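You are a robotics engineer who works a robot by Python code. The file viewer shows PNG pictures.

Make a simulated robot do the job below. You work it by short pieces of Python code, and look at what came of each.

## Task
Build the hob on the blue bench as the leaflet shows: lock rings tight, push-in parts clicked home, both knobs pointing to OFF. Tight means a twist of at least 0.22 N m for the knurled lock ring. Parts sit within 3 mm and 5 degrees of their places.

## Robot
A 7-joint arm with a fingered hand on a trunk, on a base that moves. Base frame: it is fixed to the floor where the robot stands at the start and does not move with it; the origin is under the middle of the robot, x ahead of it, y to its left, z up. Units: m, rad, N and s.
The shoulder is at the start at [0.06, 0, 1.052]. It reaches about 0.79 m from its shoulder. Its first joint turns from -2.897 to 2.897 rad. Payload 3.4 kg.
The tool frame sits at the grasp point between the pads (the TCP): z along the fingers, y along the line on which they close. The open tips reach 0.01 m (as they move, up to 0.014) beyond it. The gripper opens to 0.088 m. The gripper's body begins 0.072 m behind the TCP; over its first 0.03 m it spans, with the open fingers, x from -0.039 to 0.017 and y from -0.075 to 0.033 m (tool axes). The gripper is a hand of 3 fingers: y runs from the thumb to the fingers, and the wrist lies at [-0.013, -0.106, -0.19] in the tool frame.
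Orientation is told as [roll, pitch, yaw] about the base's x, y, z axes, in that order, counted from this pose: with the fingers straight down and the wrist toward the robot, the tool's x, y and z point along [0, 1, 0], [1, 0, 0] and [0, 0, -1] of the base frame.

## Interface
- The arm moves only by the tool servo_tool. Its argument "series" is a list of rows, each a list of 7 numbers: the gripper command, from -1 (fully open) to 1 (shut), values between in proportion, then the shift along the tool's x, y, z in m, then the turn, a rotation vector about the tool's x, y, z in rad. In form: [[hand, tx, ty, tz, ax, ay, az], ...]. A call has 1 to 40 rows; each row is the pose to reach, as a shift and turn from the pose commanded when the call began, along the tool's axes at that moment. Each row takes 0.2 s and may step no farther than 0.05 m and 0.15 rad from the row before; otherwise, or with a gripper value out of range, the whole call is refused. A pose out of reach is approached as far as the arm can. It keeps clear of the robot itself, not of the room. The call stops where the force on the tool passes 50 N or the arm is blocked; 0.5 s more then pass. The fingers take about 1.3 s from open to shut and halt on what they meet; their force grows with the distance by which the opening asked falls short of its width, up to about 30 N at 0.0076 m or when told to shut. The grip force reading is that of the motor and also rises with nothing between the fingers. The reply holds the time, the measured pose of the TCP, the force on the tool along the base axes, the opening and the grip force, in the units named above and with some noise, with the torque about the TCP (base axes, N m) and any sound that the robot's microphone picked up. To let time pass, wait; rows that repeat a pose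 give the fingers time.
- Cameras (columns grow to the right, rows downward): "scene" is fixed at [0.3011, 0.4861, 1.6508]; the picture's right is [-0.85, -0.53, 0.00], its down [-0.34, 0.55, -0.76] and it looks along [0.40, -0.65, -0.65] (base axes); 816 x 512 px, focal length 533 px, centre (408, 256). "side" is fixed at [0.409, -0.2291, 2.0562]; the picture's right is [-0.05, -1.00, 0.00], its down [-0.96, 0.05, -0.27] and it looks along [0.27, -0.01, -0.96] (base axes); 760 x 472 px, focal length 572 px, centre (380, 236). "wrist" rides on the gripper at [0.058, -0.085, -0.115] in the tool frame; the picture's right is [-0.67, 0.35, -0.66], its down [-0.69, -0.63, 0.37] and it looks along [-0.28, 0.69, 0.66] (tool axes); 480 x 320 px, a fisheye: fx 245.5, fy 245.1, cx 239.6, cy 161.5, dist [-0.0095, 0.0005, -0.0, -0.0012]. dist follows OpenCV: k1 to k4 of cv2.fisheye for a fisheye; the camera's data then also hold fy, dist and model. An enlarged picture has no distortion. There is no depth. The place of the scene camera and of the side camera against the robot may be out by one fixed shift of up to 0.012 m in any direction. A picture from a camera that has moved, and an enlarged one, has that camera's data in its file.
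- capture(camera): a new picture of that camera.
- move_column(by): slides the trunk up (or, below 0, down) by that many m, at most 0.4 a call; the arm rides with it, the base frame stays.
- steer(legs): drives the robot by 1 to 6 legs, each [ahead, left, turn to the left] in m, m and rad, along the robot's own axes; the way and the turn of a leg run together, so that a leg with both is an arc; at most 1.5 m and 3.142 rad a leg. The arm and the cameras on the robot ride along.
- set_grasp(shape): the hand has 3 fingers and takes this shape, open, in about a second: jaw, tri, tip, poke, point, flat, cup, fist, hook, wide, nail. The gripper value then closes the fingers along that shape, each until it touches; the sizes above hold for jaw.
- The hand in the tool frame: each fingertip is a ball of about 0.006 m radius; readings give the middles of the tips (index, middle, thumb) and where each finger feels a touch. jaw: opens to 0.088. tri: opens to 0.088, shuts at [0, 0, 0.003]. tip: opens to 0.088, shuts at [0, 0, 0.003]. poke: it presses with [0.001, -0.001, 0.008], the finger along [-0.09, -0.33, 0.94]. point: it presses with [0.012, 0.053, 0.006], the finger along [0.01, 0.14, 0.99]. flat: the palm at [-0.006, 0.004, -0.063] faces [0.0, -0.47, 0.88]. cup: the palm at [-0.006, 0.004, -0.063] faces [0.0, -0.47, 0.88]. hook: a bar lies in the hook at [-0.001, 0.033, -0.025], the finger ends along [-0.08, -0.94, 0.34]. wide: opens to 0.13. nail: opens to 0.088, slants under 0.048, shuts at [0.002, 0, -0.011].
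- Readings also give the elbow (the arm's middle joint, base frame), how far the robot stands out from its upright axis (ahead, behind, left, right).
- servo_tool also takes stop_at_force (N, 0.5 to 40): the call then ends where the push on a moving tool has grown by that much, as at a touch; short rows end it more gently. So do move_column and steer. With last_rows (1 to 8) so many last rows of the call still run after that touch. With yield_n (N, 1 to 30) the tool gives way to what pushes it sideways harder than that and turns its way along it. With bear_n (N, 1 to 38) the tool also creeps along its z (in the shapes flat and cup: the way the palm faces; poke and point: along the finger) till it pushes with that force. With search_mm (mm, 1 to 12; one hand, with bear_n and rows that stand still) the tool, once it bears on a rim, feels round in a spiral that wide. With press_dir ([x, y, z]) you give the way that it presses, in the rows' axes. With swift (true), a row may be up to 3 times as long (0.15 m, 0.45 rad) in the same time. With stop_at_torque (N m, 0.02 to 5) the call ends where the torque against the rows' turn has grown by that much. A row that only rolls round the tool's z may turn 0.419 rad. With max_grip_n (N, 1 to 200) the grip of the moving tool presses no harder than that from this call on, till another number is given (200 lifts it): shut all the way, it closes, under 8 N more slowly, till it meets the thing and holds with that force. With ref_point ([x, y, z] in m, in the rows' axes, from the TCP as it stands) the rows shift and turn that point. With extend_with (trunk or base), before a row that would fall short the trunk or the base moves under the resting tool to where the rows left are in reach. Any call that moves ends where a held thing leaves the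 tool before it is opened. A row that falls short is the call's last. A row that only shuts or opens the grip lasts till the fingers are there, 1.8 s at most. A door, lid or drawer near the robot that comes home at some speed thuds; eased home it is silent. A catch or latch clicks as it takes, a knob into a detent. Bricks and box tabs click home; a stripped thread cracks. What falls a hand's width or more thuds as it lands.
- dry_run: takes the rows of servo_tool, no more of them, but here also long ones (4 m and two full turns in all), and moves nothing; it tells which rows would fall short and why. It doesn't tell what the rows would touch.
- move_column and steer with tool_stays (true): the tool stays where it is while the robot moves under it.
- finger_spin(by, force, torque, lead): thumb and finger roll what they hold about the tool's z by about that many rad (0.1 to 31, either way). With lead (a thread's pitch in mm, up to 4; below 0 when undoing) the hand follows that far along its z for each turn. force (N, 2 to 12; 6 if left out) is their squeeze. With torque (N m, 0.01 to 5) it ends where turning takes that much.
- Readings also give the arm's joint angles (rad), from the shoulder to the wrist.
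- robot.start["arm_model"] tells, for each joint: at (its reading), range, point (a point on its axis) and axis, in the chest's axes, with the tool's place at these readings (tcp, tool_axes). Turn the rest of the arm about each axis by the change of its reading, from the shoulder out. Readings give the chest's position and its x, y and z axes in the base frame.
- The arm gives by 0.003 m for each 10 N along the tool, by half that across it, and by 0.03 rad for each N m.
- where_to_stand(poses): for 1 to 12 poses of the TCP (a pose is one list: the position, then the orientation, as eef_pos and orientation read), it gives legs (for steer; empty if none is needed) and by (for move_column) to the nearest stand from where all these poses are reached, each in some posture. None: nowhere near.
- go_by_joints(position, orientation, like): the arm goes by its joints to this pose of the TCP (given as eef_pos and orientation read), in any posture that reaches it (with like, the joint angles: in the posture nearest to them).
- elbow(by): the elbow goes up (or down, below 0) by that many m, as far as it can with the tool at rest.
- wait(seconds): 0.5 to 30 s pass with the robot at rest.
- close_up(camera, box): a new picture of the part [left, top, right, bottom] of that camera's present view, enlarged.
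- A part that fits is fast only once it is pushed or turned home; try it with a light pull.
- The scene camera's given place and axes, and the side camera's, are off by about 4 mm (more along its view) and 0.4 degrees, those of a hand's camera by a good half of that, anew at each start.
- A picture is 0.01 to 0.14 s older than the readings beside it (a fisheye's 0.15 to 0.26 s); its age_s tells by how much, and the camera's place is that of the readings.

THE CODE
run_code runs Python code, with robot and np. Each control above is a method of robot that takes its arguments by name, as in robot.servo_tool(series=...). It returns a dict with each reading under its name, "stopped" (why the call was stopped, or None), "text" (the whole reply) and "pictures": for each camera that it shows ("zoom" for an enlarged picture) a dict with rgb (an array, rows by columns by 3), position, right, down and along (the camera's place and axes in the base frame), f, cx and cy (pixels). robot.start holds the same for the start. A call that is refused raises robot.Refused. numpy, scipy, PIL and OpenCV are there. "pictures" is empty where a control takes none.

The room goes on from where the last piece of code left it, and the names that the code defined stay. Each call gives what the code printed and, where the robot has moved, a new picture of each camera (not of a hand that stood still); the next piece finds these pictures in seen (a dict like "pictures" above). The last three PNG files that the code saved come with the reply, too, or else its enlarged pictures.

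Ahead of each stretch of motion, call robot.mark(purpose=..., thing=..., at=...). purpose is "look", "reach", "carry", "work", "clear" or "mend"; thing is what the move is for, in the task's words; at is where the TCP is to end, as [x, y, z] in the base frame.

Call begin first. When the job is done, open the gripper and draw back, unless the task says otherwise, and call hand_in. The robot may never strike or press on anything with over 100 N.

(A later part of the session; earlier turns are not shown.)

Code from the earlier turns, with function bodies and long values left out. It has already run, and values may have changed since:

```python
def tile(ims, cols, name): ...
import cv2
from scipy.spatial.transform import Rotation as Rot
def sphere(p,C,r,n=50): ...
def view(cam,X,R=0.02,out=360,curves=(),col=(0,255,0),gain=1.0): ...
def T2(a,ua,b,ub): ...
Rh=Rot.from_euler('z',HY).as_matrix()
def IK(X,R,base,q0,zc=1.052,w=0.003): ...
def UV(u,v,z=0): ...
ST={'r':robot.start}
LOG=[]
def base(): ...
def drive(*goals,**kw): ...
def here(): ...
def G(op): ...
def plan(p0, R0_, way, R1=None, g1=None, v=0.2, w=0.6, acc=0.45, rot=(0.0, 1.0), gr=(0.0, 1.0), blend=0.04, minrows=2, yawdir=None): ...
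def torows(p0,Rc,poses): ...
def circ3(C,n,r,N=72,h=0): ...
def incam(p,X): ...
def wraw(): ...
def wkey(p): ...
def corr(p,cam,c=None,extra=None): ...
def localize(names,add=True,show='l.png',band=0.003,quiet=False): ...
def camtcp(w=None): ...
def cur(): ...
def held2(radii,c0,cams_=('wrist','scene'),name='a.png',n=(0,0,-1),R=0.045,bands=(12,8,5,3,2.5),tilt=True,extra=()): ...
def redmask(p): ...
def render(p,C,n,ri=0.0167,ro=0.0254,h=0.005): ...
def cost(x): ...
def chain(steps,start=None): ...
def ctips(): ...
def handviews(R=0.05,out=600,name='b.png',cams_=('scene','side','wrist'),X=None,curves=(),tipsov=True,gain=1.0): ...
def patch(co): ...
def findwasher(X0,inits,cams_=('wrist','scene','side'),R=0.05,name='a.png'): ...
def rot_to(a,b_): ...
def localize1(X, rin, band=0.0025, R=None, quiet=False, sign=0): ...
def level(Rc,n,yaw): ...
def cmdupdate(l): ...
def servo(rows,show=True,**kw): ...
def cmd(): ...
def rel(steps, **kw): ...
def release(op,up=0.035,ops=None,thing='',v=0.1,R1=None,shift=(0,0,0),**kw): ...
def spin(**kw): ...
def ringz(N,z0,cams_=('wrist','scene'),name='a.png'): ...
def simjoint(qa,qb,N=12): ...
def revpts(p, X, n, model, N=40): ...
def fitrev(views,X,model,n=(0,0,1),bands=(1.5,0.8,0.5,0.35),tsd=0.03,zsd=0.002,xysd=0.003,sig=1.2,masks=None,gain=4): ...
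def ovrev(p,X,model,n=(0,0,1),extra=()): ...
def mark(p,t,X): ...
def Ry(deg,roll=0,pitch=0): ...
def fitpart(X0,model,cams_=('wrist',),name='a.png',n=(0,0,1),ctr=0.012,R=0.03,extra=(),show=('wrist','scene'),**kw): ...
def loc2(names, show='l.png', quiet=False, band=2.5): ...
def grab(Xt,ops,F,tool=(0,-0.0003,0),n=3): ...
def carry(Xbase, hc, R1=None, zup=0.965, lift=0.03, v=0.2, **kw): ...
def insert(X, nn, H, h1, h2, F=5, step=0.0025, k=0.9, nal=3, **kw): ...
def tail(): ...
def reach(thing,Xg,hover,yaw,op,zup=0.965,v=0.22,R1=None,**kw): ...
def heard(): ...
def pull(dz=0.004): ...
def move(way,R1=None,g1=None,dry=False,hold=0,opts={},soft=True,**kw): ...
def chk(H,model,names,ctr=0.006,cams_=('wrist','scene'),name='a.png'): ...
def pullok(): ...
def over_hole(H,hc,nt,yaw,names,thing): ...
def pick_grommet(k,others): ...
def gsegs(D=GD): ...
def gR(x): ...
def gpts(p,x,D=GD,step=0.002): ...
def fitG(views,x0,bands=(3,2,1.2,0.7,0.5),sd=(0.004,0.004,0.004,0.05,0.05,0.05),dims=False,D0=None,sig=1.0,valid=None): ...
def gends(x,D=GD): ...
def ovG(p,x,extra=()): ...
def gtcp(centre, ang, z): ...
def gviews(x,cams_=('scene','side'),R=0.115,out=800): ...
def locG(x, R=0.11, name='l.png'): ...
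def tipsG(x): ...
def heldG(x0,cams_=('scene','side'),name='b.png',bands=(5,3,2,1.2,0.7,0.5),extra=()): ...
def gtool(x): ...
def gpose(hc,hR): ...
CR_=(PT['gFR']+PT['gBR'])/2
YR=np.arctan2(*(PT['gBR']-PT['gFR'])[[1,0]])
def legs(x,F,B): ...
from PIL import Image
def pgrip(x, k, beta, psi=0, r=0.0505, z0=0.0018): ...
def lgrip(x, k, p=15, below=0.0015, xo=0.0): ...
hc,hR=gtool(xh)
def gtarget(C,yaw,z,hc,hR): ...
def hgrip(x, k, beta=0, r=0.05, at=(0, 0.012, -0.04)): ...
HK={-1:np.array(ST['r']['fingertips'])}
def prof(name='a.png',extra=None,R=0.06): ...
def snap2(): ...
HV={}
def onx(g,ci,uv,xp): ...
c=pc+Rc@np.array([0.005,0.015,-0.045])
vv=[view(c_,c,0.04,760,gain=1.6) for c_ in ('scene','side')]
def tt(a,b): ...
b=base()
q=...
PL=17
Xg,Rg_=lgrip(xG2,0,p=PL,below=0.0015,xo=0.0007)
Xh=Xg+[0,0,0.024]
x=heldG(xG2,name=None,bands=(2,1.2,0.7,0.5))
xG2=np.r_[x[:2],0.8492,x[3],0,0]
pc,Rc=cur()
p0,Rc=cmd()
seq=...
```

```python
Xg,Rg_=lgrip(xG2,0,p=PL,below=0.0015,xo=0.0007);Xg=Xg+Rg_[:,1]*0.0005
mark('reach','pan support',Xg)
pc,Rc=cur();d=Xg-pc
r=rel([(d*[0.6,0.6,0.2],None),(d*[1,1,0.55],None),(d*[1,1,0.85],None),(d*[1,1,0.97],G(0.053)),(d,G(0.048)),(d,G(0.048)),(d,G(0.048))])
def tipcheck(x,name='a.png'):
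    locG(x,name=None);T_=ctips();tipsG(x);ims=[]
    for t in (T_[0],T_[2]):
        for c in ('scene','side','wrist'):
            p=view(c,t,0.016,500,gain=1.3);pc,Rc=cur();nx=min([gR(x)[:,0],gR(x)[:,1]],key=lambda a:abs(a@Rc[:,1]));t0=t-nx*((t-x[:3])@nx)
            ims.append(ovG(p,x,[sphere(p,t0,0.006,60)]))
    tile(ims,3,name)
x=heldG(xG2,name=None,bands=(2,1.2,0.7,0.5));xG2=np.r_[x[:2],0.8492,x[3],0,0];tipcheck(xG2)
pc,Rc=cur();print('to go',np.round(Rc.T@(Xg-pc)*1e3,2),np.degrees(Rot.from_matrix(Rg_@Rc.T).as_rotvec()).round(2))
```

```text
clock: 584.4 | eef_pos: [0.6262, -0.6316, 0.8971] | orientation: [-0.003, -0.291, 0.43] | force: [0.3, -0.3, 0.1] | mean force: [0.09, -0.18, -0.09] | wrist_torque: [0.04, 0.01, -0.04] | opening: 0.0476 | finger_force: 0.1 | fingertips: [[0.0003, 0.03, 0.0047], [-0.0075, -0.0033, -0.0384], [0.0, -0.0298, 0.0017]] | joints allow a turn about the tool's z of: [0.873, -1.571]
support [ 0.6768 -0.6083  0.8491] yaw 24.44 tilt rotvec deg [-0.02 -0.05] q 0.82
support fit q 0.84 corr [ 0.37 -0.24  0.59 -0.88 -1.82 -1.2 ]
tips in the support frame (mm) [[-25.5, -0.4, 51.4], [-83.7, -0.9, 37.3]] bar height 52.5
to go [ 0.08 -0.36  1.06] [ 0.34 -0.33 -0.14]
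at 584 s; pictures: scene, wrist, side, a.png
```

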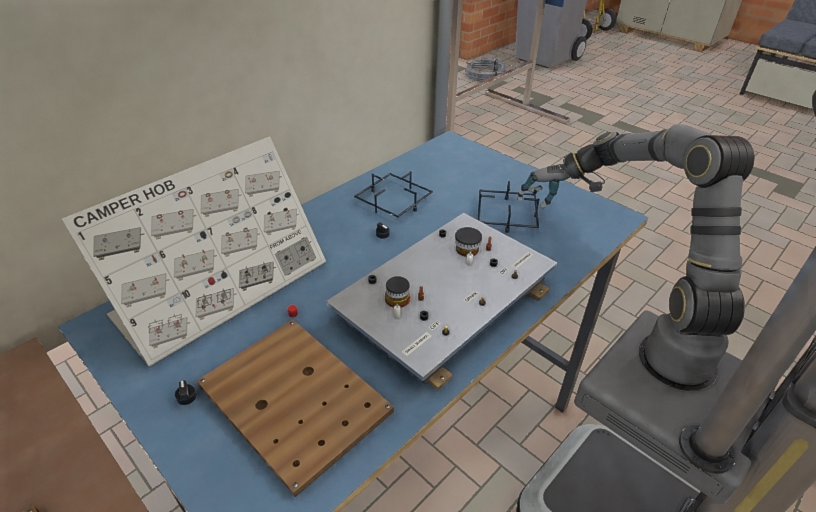

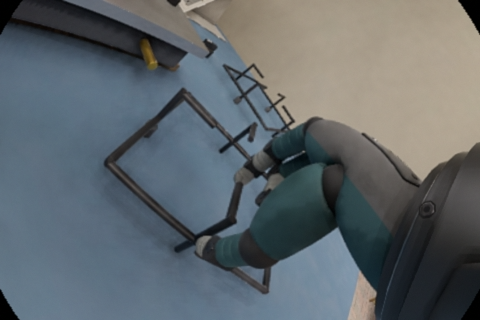

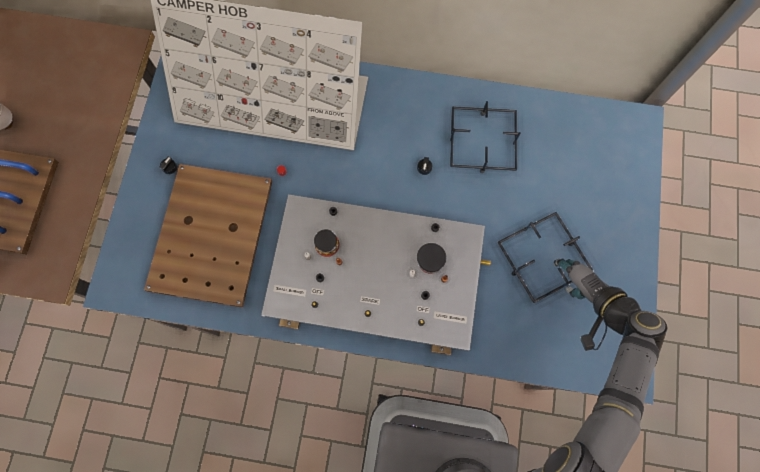

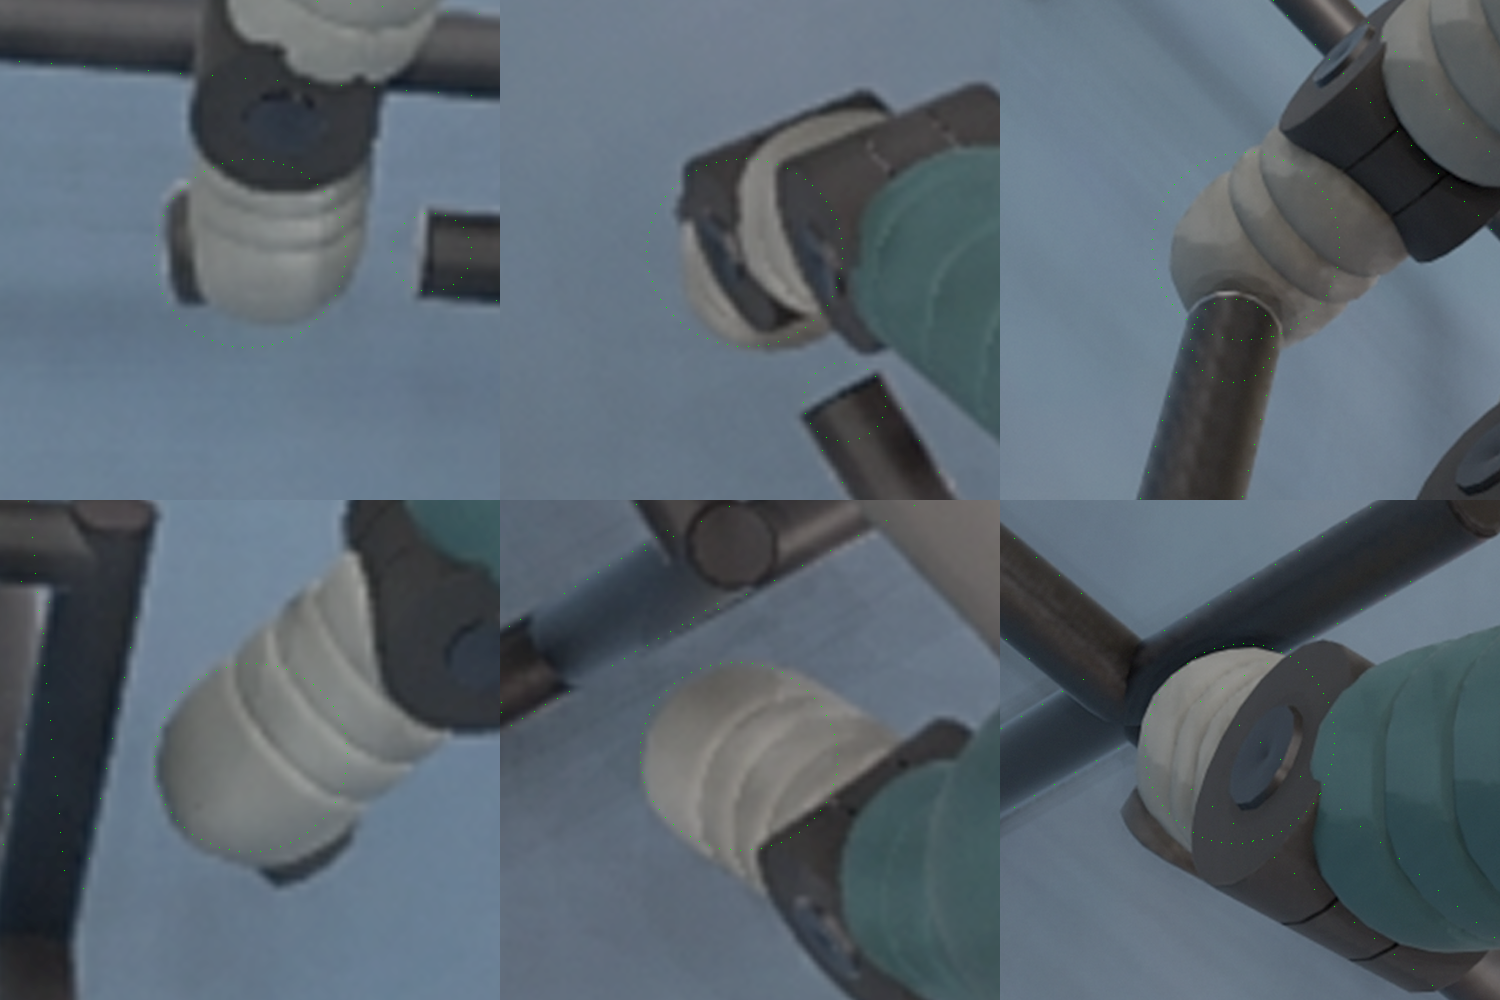

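```python
d=np.array([0,0,-0.0015])
r=rel([(d,None),(d,None),(d,G(0.04)),(d,G(0.027)),(d,G(0.027))],max_grip_n=7.2)
x=heldG(xG2,name=None,bands=(3,2,1.2,0.7,0.5));tipcheck(x)
```

```text
clock: 586.2 | eef_pos: [0.6285, -0.6316, 0.8933] | orientation: [-0.003, -0.288, 0.427] | force: [-0.9, 0.2, -0.6] | mean force: [-0.08, -0.07, 0.0] | wrist_torque: [-0.08, 0.1, 0.0] | opening: 0.0355 | finger_force: 7.2 | fingertips: [[-0.0004, 0.0243, 0.003], [-0.0076, -0.0028, -0.0453], [-0.0007, -0.0238, 0.0016]] | touch: [[0.0009, 0.0213, 0.0008], -, [0.0011, -0.0201, 0.0042]] | joints allow a turn about the tool's z of: [0.873, -1.571]
support [ 0.6774 -0.6078  0.8491] yaw 24.28 tilt rotvec deg [-0.01 -0.05] q 0.85
support fit q 0.82 corr [-0.56  0.47  0.65 -0.76 -0.21 -1.38]
tips in the support frame (mm) [[-31.3, -2.2, 48.8], [-77.8, -2.7, 36.5]] bar height 52.5
at 586 s; pictures: scene, wrist, side, a.png
```

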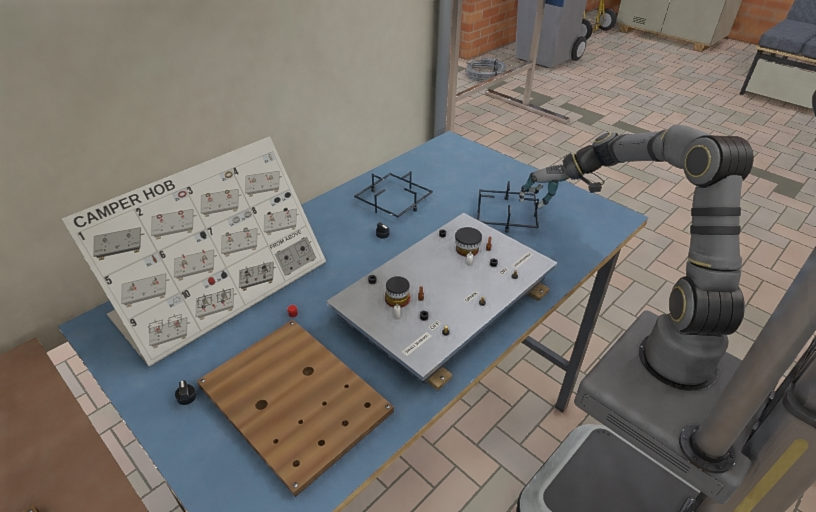

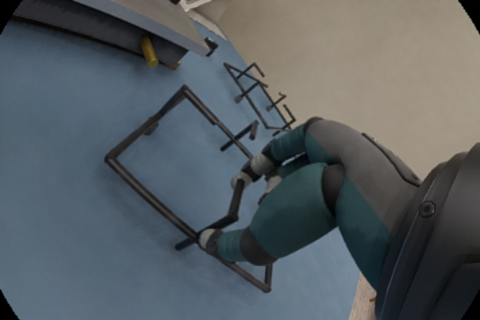

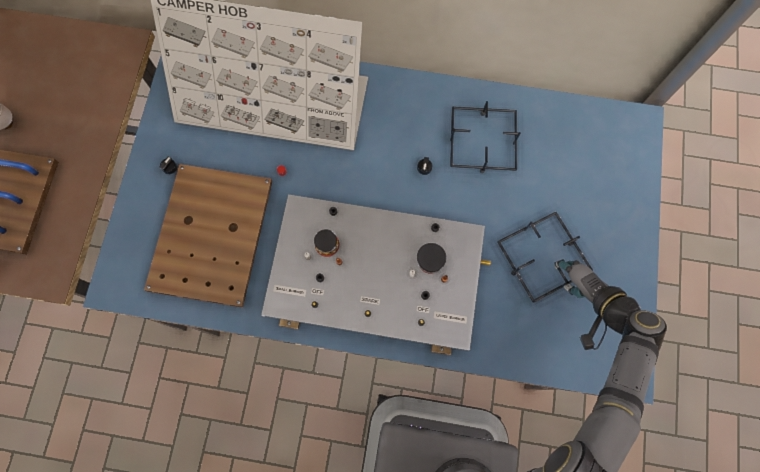

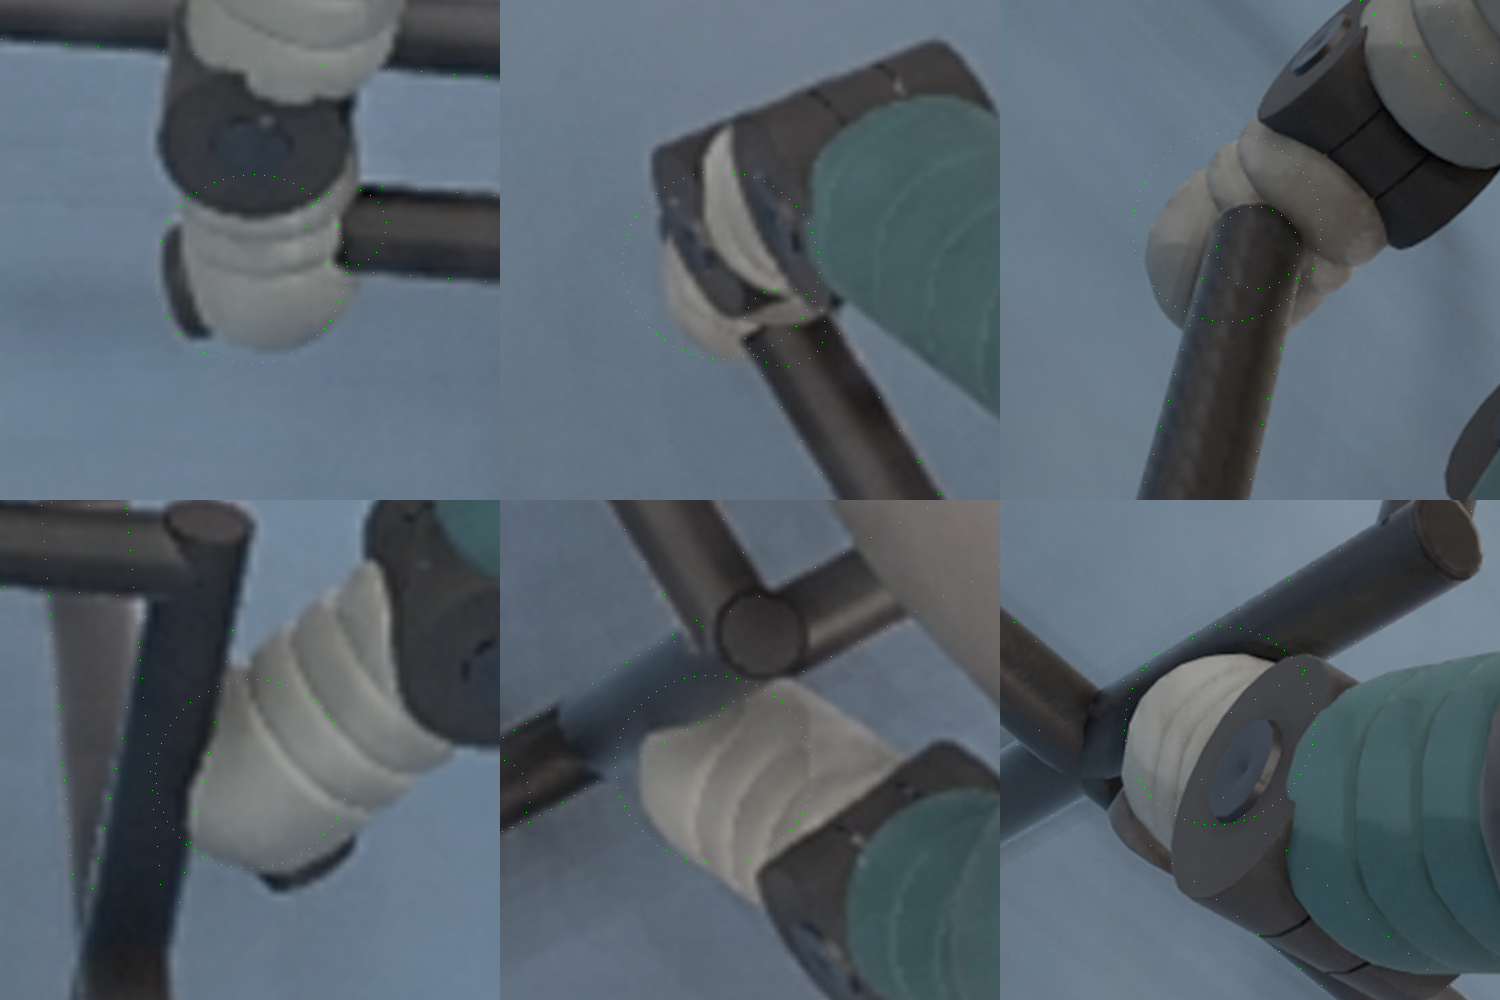

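```python
xG2=np.r_[x[:2],0.8492,x[3],0,0]
mark('mend','pan support',Xg)
d=gR(xG2)@np.array([0,0.0015,0.0008]);z=[0,0,0]
r=rel([(z,G(0.047)),(d,G(0.047)),(d,G(0.047)),(d,G(0.047))])
x=heldG(xG2,name=None,bands=(3,2,1.2,0.7,0.5));xG2=np.r_[x[:2],0.8492,x[3],0,0];tipcheck(xG2)
```

```text
clock: 588.0 | eef_pos: [0.6273, -0.6295, 0.8963] | orientation: [0.0, -0.289, 0.43] | force: [0.7, -0.5, -0.8] | mean force: [-0.25, -0.08, 0.11] | wrist_torque: [0.03, -0.01, 0.02] | opening: 0.046 | finger_force: 0.1 | fingertips: [[-0.0006, 0.0291, 0.0029], [-0.0067, -0.0027, -0.0398], [0.0002, -0.03, 0.0019]] | joints allow a turn about the tool's z of: [0.873, -1.745]
support [ 0.6775 -0.6078  0.8491] yaw 24.28 tilt rotvec deg [-0.02 -0.06] q 0.84
support fit q 0.82 corr [ 1.07 -0.43  0.44  0.22 -0.55 -1.83]
tips in the support frame (mm) [[-27.0, -0.2, 51.7], [-83.9, 0.3, 35.8]] bar height 52.5
at 588 s; pictures: scene, wrist, side, a.png
```

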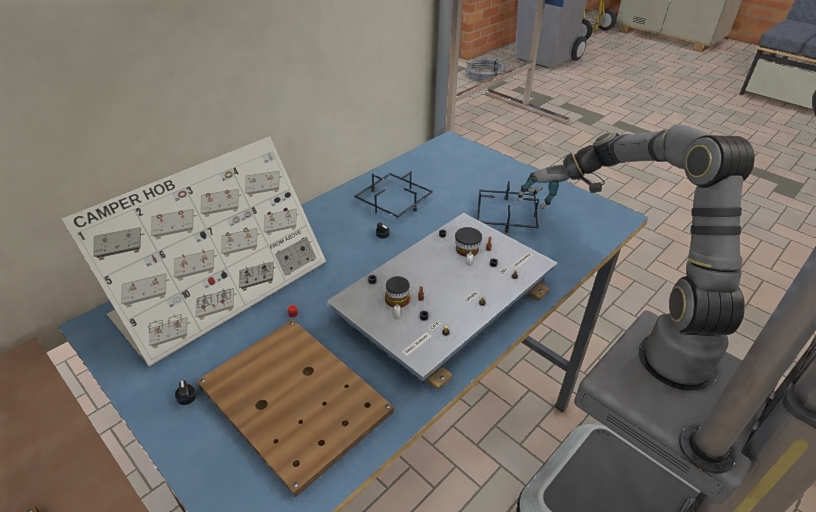

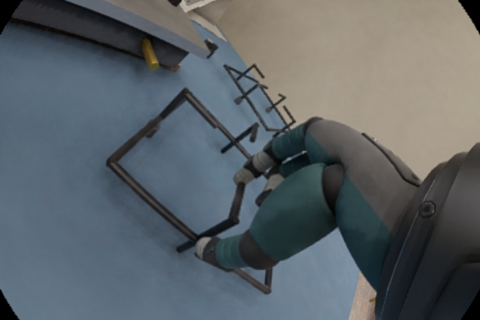

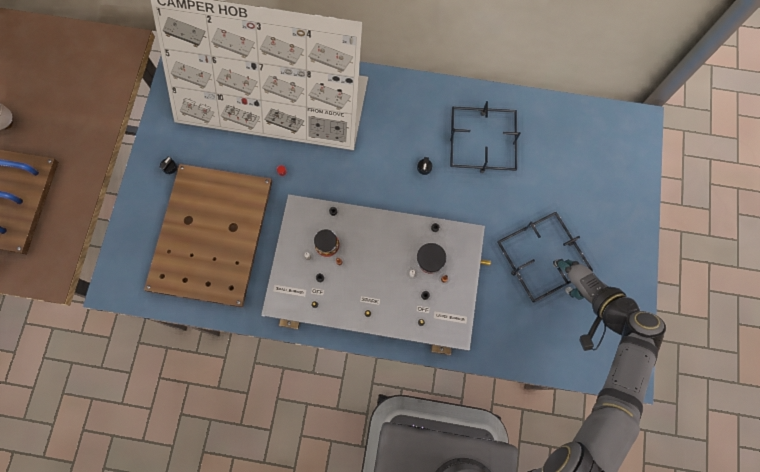

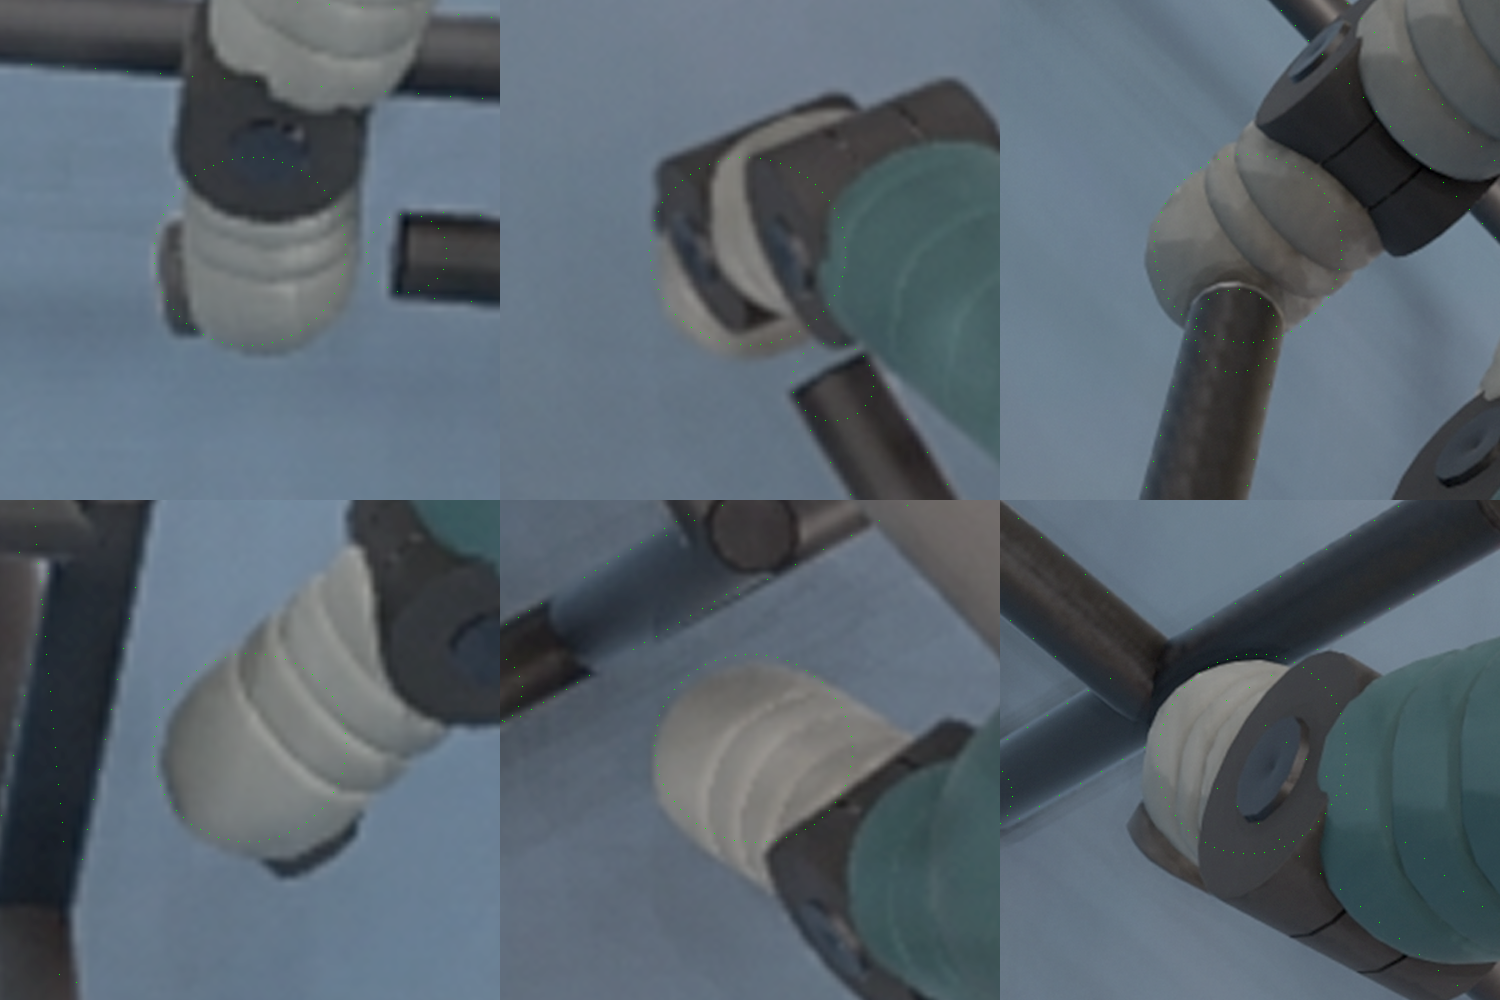

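```python
mark('reach','pan support',Xg);z=[0,0,0]
r=rel([(z,G(0.039)),(z,G(0.027)),(z,G(0.027))],max_grip_n=7.2)
x=heldG(xG2,name=None,bands=(3,2,1.2,0.7,0.5));tipcheck(x)
```

```text
clock: 589.3 | eef_pos: [0.6271, -0.6296, 0.8962] | orientation: [0.0, -0.288, 0.43] | force: [0.2, 1.0, 0.1] | mean force: [0.31, 0.37, -0.08] | wrist_torque: [-0.05, 0.06, -0.04] | opening: 0.0354 | finger_force: 7.1 | fingertips: [[-0.0001, 0.0246, 0.0039], [-0.0073, -0.0029, -0.0459], [-0.0002, -0.0241, 0.002]] | touch: [[0.0005, 0.0209, 0.0031], -, [0.0001, -0.02, 0.0041]] | joints allow a turn about the tool's z of: [0.873, -1.745]
support [ 0.6775 -0.6078  0.8491] yaw 24.27 tilt rotvec deg [-0.03 -0.05] q 0.85
support fit q 0.81 corr [ 1.31  0.27  1.47 -0.65 -0.19 -2.06]
tips in the support frame (mm) [[-31.0, 0.4, 49.2], [-78.3, 0.0, 37.2]] bar height 52.5
at 589 s; pictures: scene, wrist, side, a.png
```

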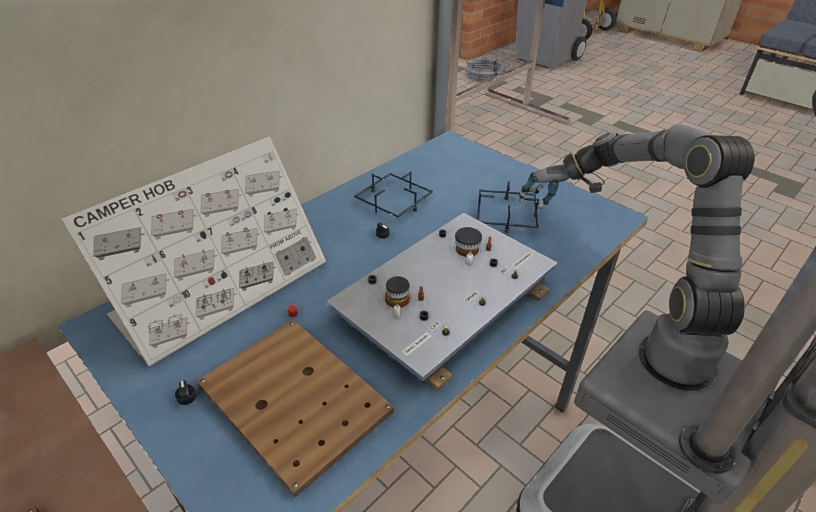

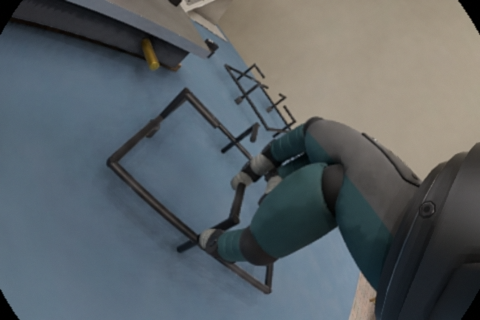

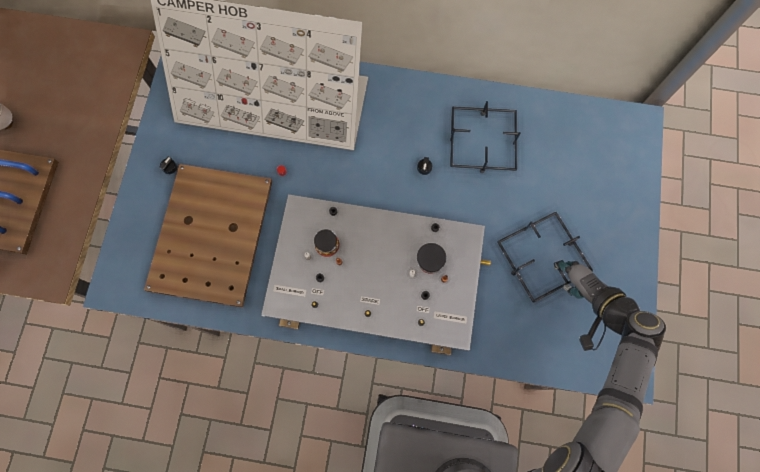

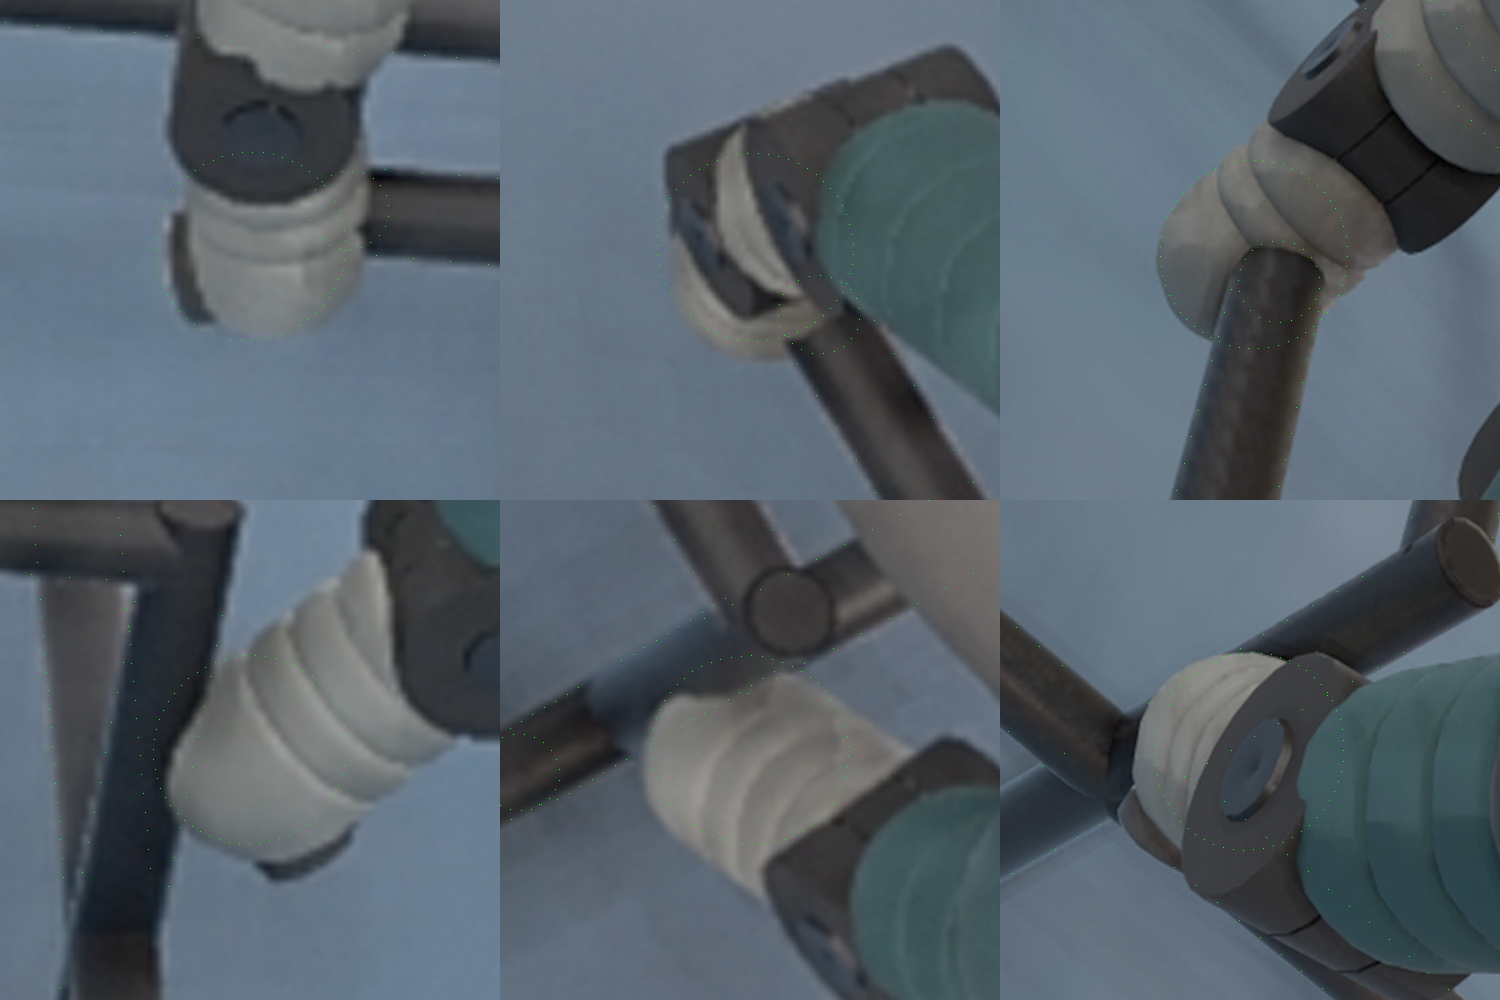

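```python
xG2=np.r_[x[:2],0.8492,x[3],0,0]
Xp,Rp=lgrip(np.r_[CR_[:2],0.9096,YR,0,0],0,p=PL);mark('carry','pan support',Xp)
r=rel([([0,0,h],None) for h in (0.0005,0.0015,0.0035,0.006,0.0085,0.011,0.013,0.0145,0.015,0.015,0.015)])
x=heldG(xG2+[0,0,0.011,0,0,0]);tipcheck(x)
```

```text
clock: 591.6 | eef_pos: [0.6267, -0.6317, 0.9105] | orientation: [-0.002, -0.289, 0.429] | force: [1.0, -0.1, -2.7] | mean force: [0.29, -0.44, -2.24] | wrist_torque: [-0.07, 0.09, 0.03] | opening: 0.0366 | finger_force: 7.7 | fingertips: [[-0.0003, 0.0239, 0.0034], [-0.0067, -0.0019, -0.0502], [-0.0002, -0.0247, 0.002]] | touch: [[-0.0001, 0.0205, 0.002], -, [-0.0016, -0.0209, 0.0032]] | joints allow a turn about the tool's z of: [0.873, -1.571]
support [ 0.6752 -0.6078  0.8618] yaw 25.86 tilt rotvec deg [-0.93  1.4 ] q 0.78
support fit q 0.79 corr [ 0.87  1.1  -0.97  3.74 -4.8   2.33]
tips in the support frame (mm) [[-31.4, -0.2, 50.9], [-78.1, 1.0, 37.1]] bar height 52.5
at 592 s; pictures: scene, wrist, side, b.png, a.png
```

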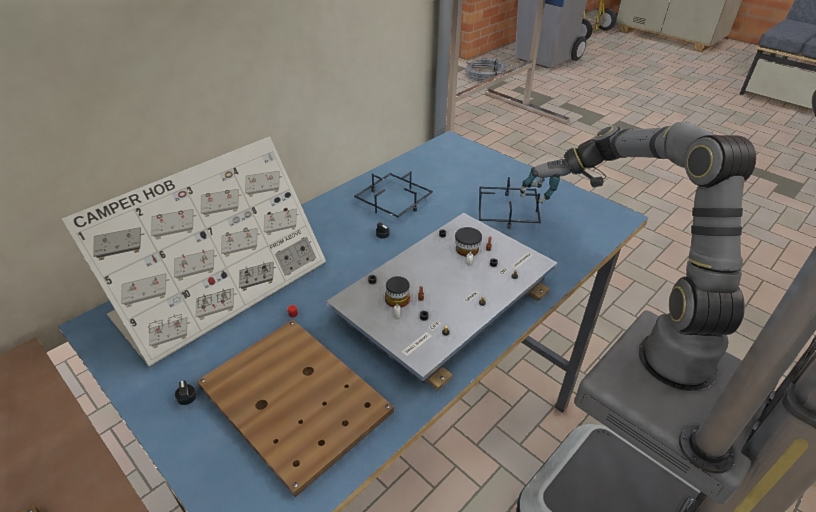

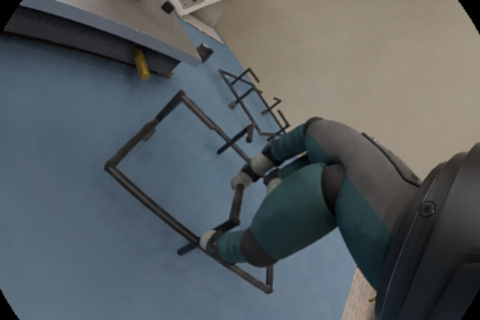

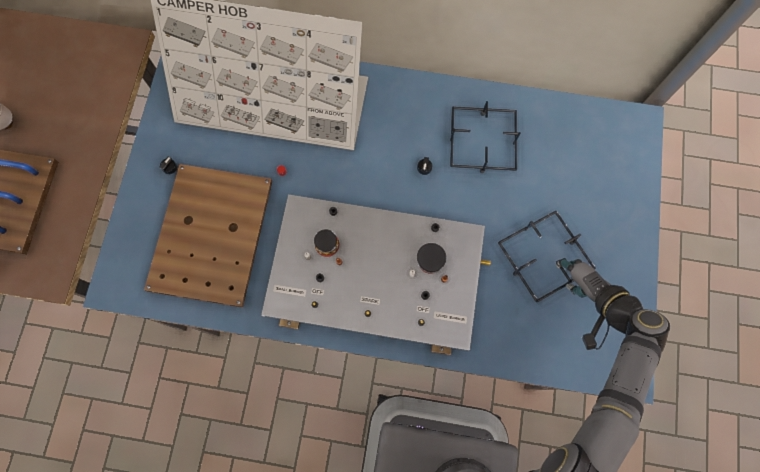

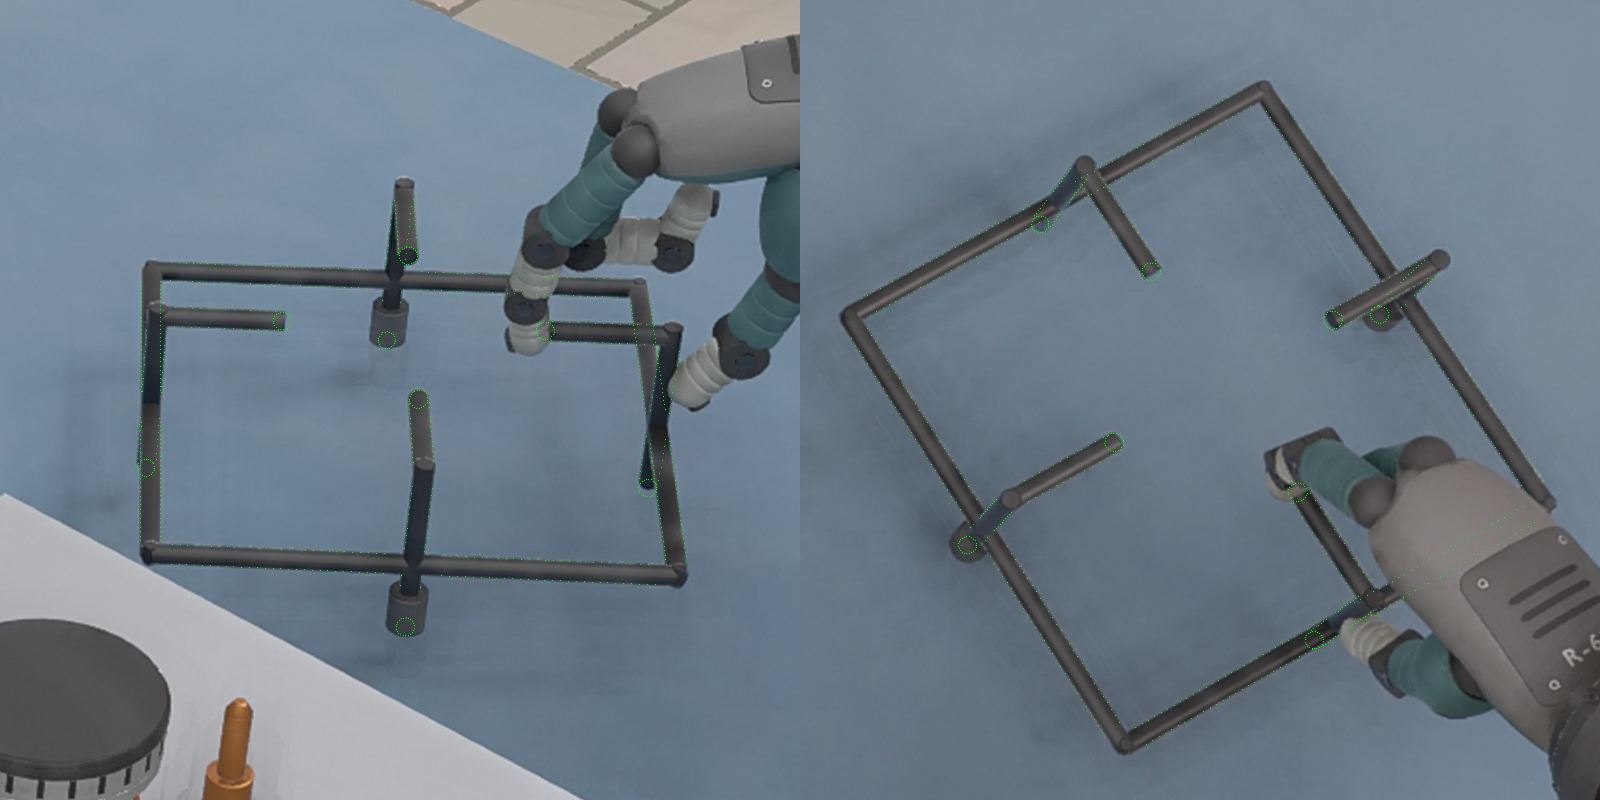

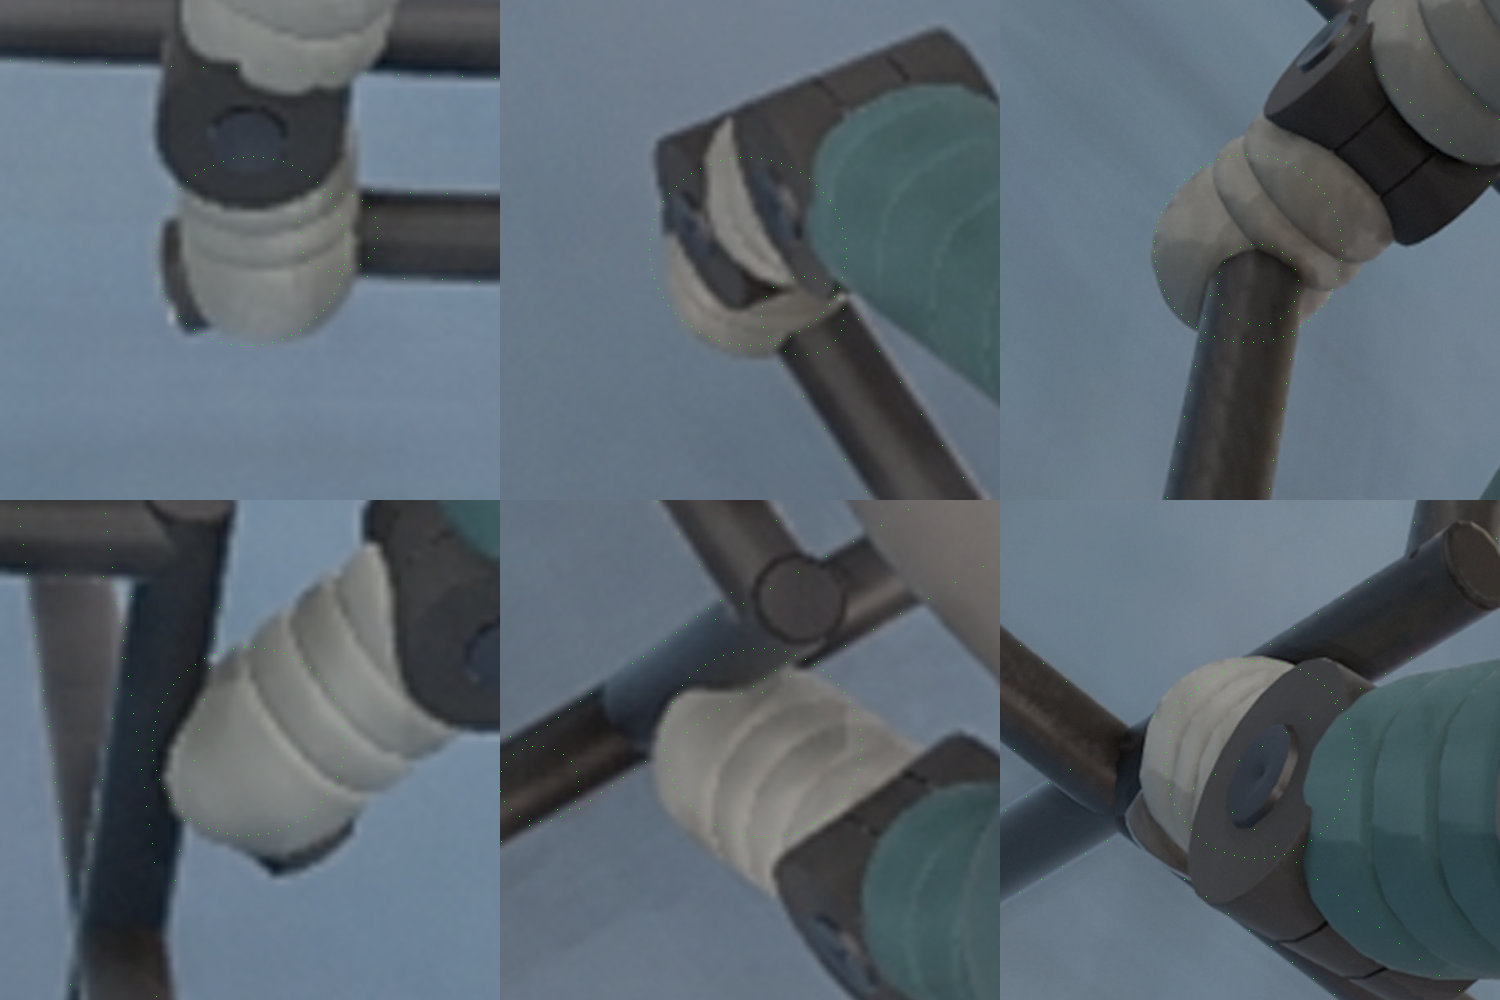

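```python
def relpose(x):
    pc,Rc=here();Rr=Rc.T@gR(x);return Rc.T@(x[:3]-pc),Rr
def drift(x,ref):
    a,Ra=relpose(x);print('drift mm',np.round((a-ref[0])*1e3,2),'deg (tool axes)',np.degrees(Rot.from_matrix(Ra@ref[1].T).as_rotvec()).round(2))
def slow(wayG,yaw1,v=0.018,w=0.09,acc=0.03,blend=0.02,rot=(0,1),hold=2,dry=False,**opts):
    # wayG: waypoints for the held support's foot centre; it ends level at yaw1
    p0,Rc=cmd();c0=p0+Rc@hc;R1=Rot.from_euler('z',yaw1).as_matrix()@hR.T
    P_=plan(c0,Rc,wayG,R1,None,v=v,w=w,acc=acc,rot=rot,blend=blend);P_=[(c-R@hc,R,g) for c,R,g in P_];P_+=[P_[-1]]*hold
    print(len(P_),'rows; max TCP step mm',round(max(np.linalg.norm(a[0]-b[0]) for a,b in zip(P_,P_[1:]))*1e3,1))
    rows=torows(p0,Rc,P_)
    if dry: print(robot.dry_run(series=rows[::max(1,len(rows)//39+1)]+[rows[-1]])['text'].split('\nfingertips')[0]);return rows
    return servo(rows,**opts)
x=heldG(x,name=None,bands=(2,1.2,0.7,0.5));hc,hR=gtool(x);REF=relpose(x)
r=slow([UV(0.768,-0.442,0.862)],np.radians(6),v=0.012,w=0.1)
if not r['stopped']:
    x=heldG(gpose(hc,hR),name=None,bands=(3,2,1.2,0.7,0.5));drift(x,REF);tipcheck(x)
```

```text
support [ 0.6752 -0.6077  0.8618] yaw 25.88 tilt rotvec deg [-0.93  1.39] q 0.76
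25 rows; max TCP step mm 2.0
clock: 596.7 | eef_pos: [0.6015, -0.6003, 0.9084] | orientation: [0.004, -0.315, 0.085] | force: [-0.9, 0.5, -1.8] | mean force: [0.03, 0.08, -1.82] | wrist_torque: [-0.03, 0.1, -0.01] | opening: 0.036 | finger_force: 7.0 | fingertips: [[-0.0003, 0.0239, 0.0034], [-0.0067, -0.0019, -0.0502], [0.0005, -0.0248, 0.0034]] | touch: [[-0.0001, 0.0205, 0.0017], -, [0.0, -0.0206, 0.004]] | joints allow a turn about the tool's z of: [0.524, -2.967]
support [ 0.6566 -0.596   0.8613] yaw 5.75 tilt rotvec deg [ 0.81 -0.56] q 0.88
drift mm [-2.39  0.   -0.17] deg (tool axes) [-0.78  0.5   0.71]
support fit q 0.8 corr [ 2.23  0.97  0.37  2.1  -7.17  4.04]
tips in the support frame (mm) [[-31.5, -0.1, 51.1], [-77.9, 1.2, 36.6]] bar height 52.5
at 597 s; pictures: scene, wrist, side, a.png
```

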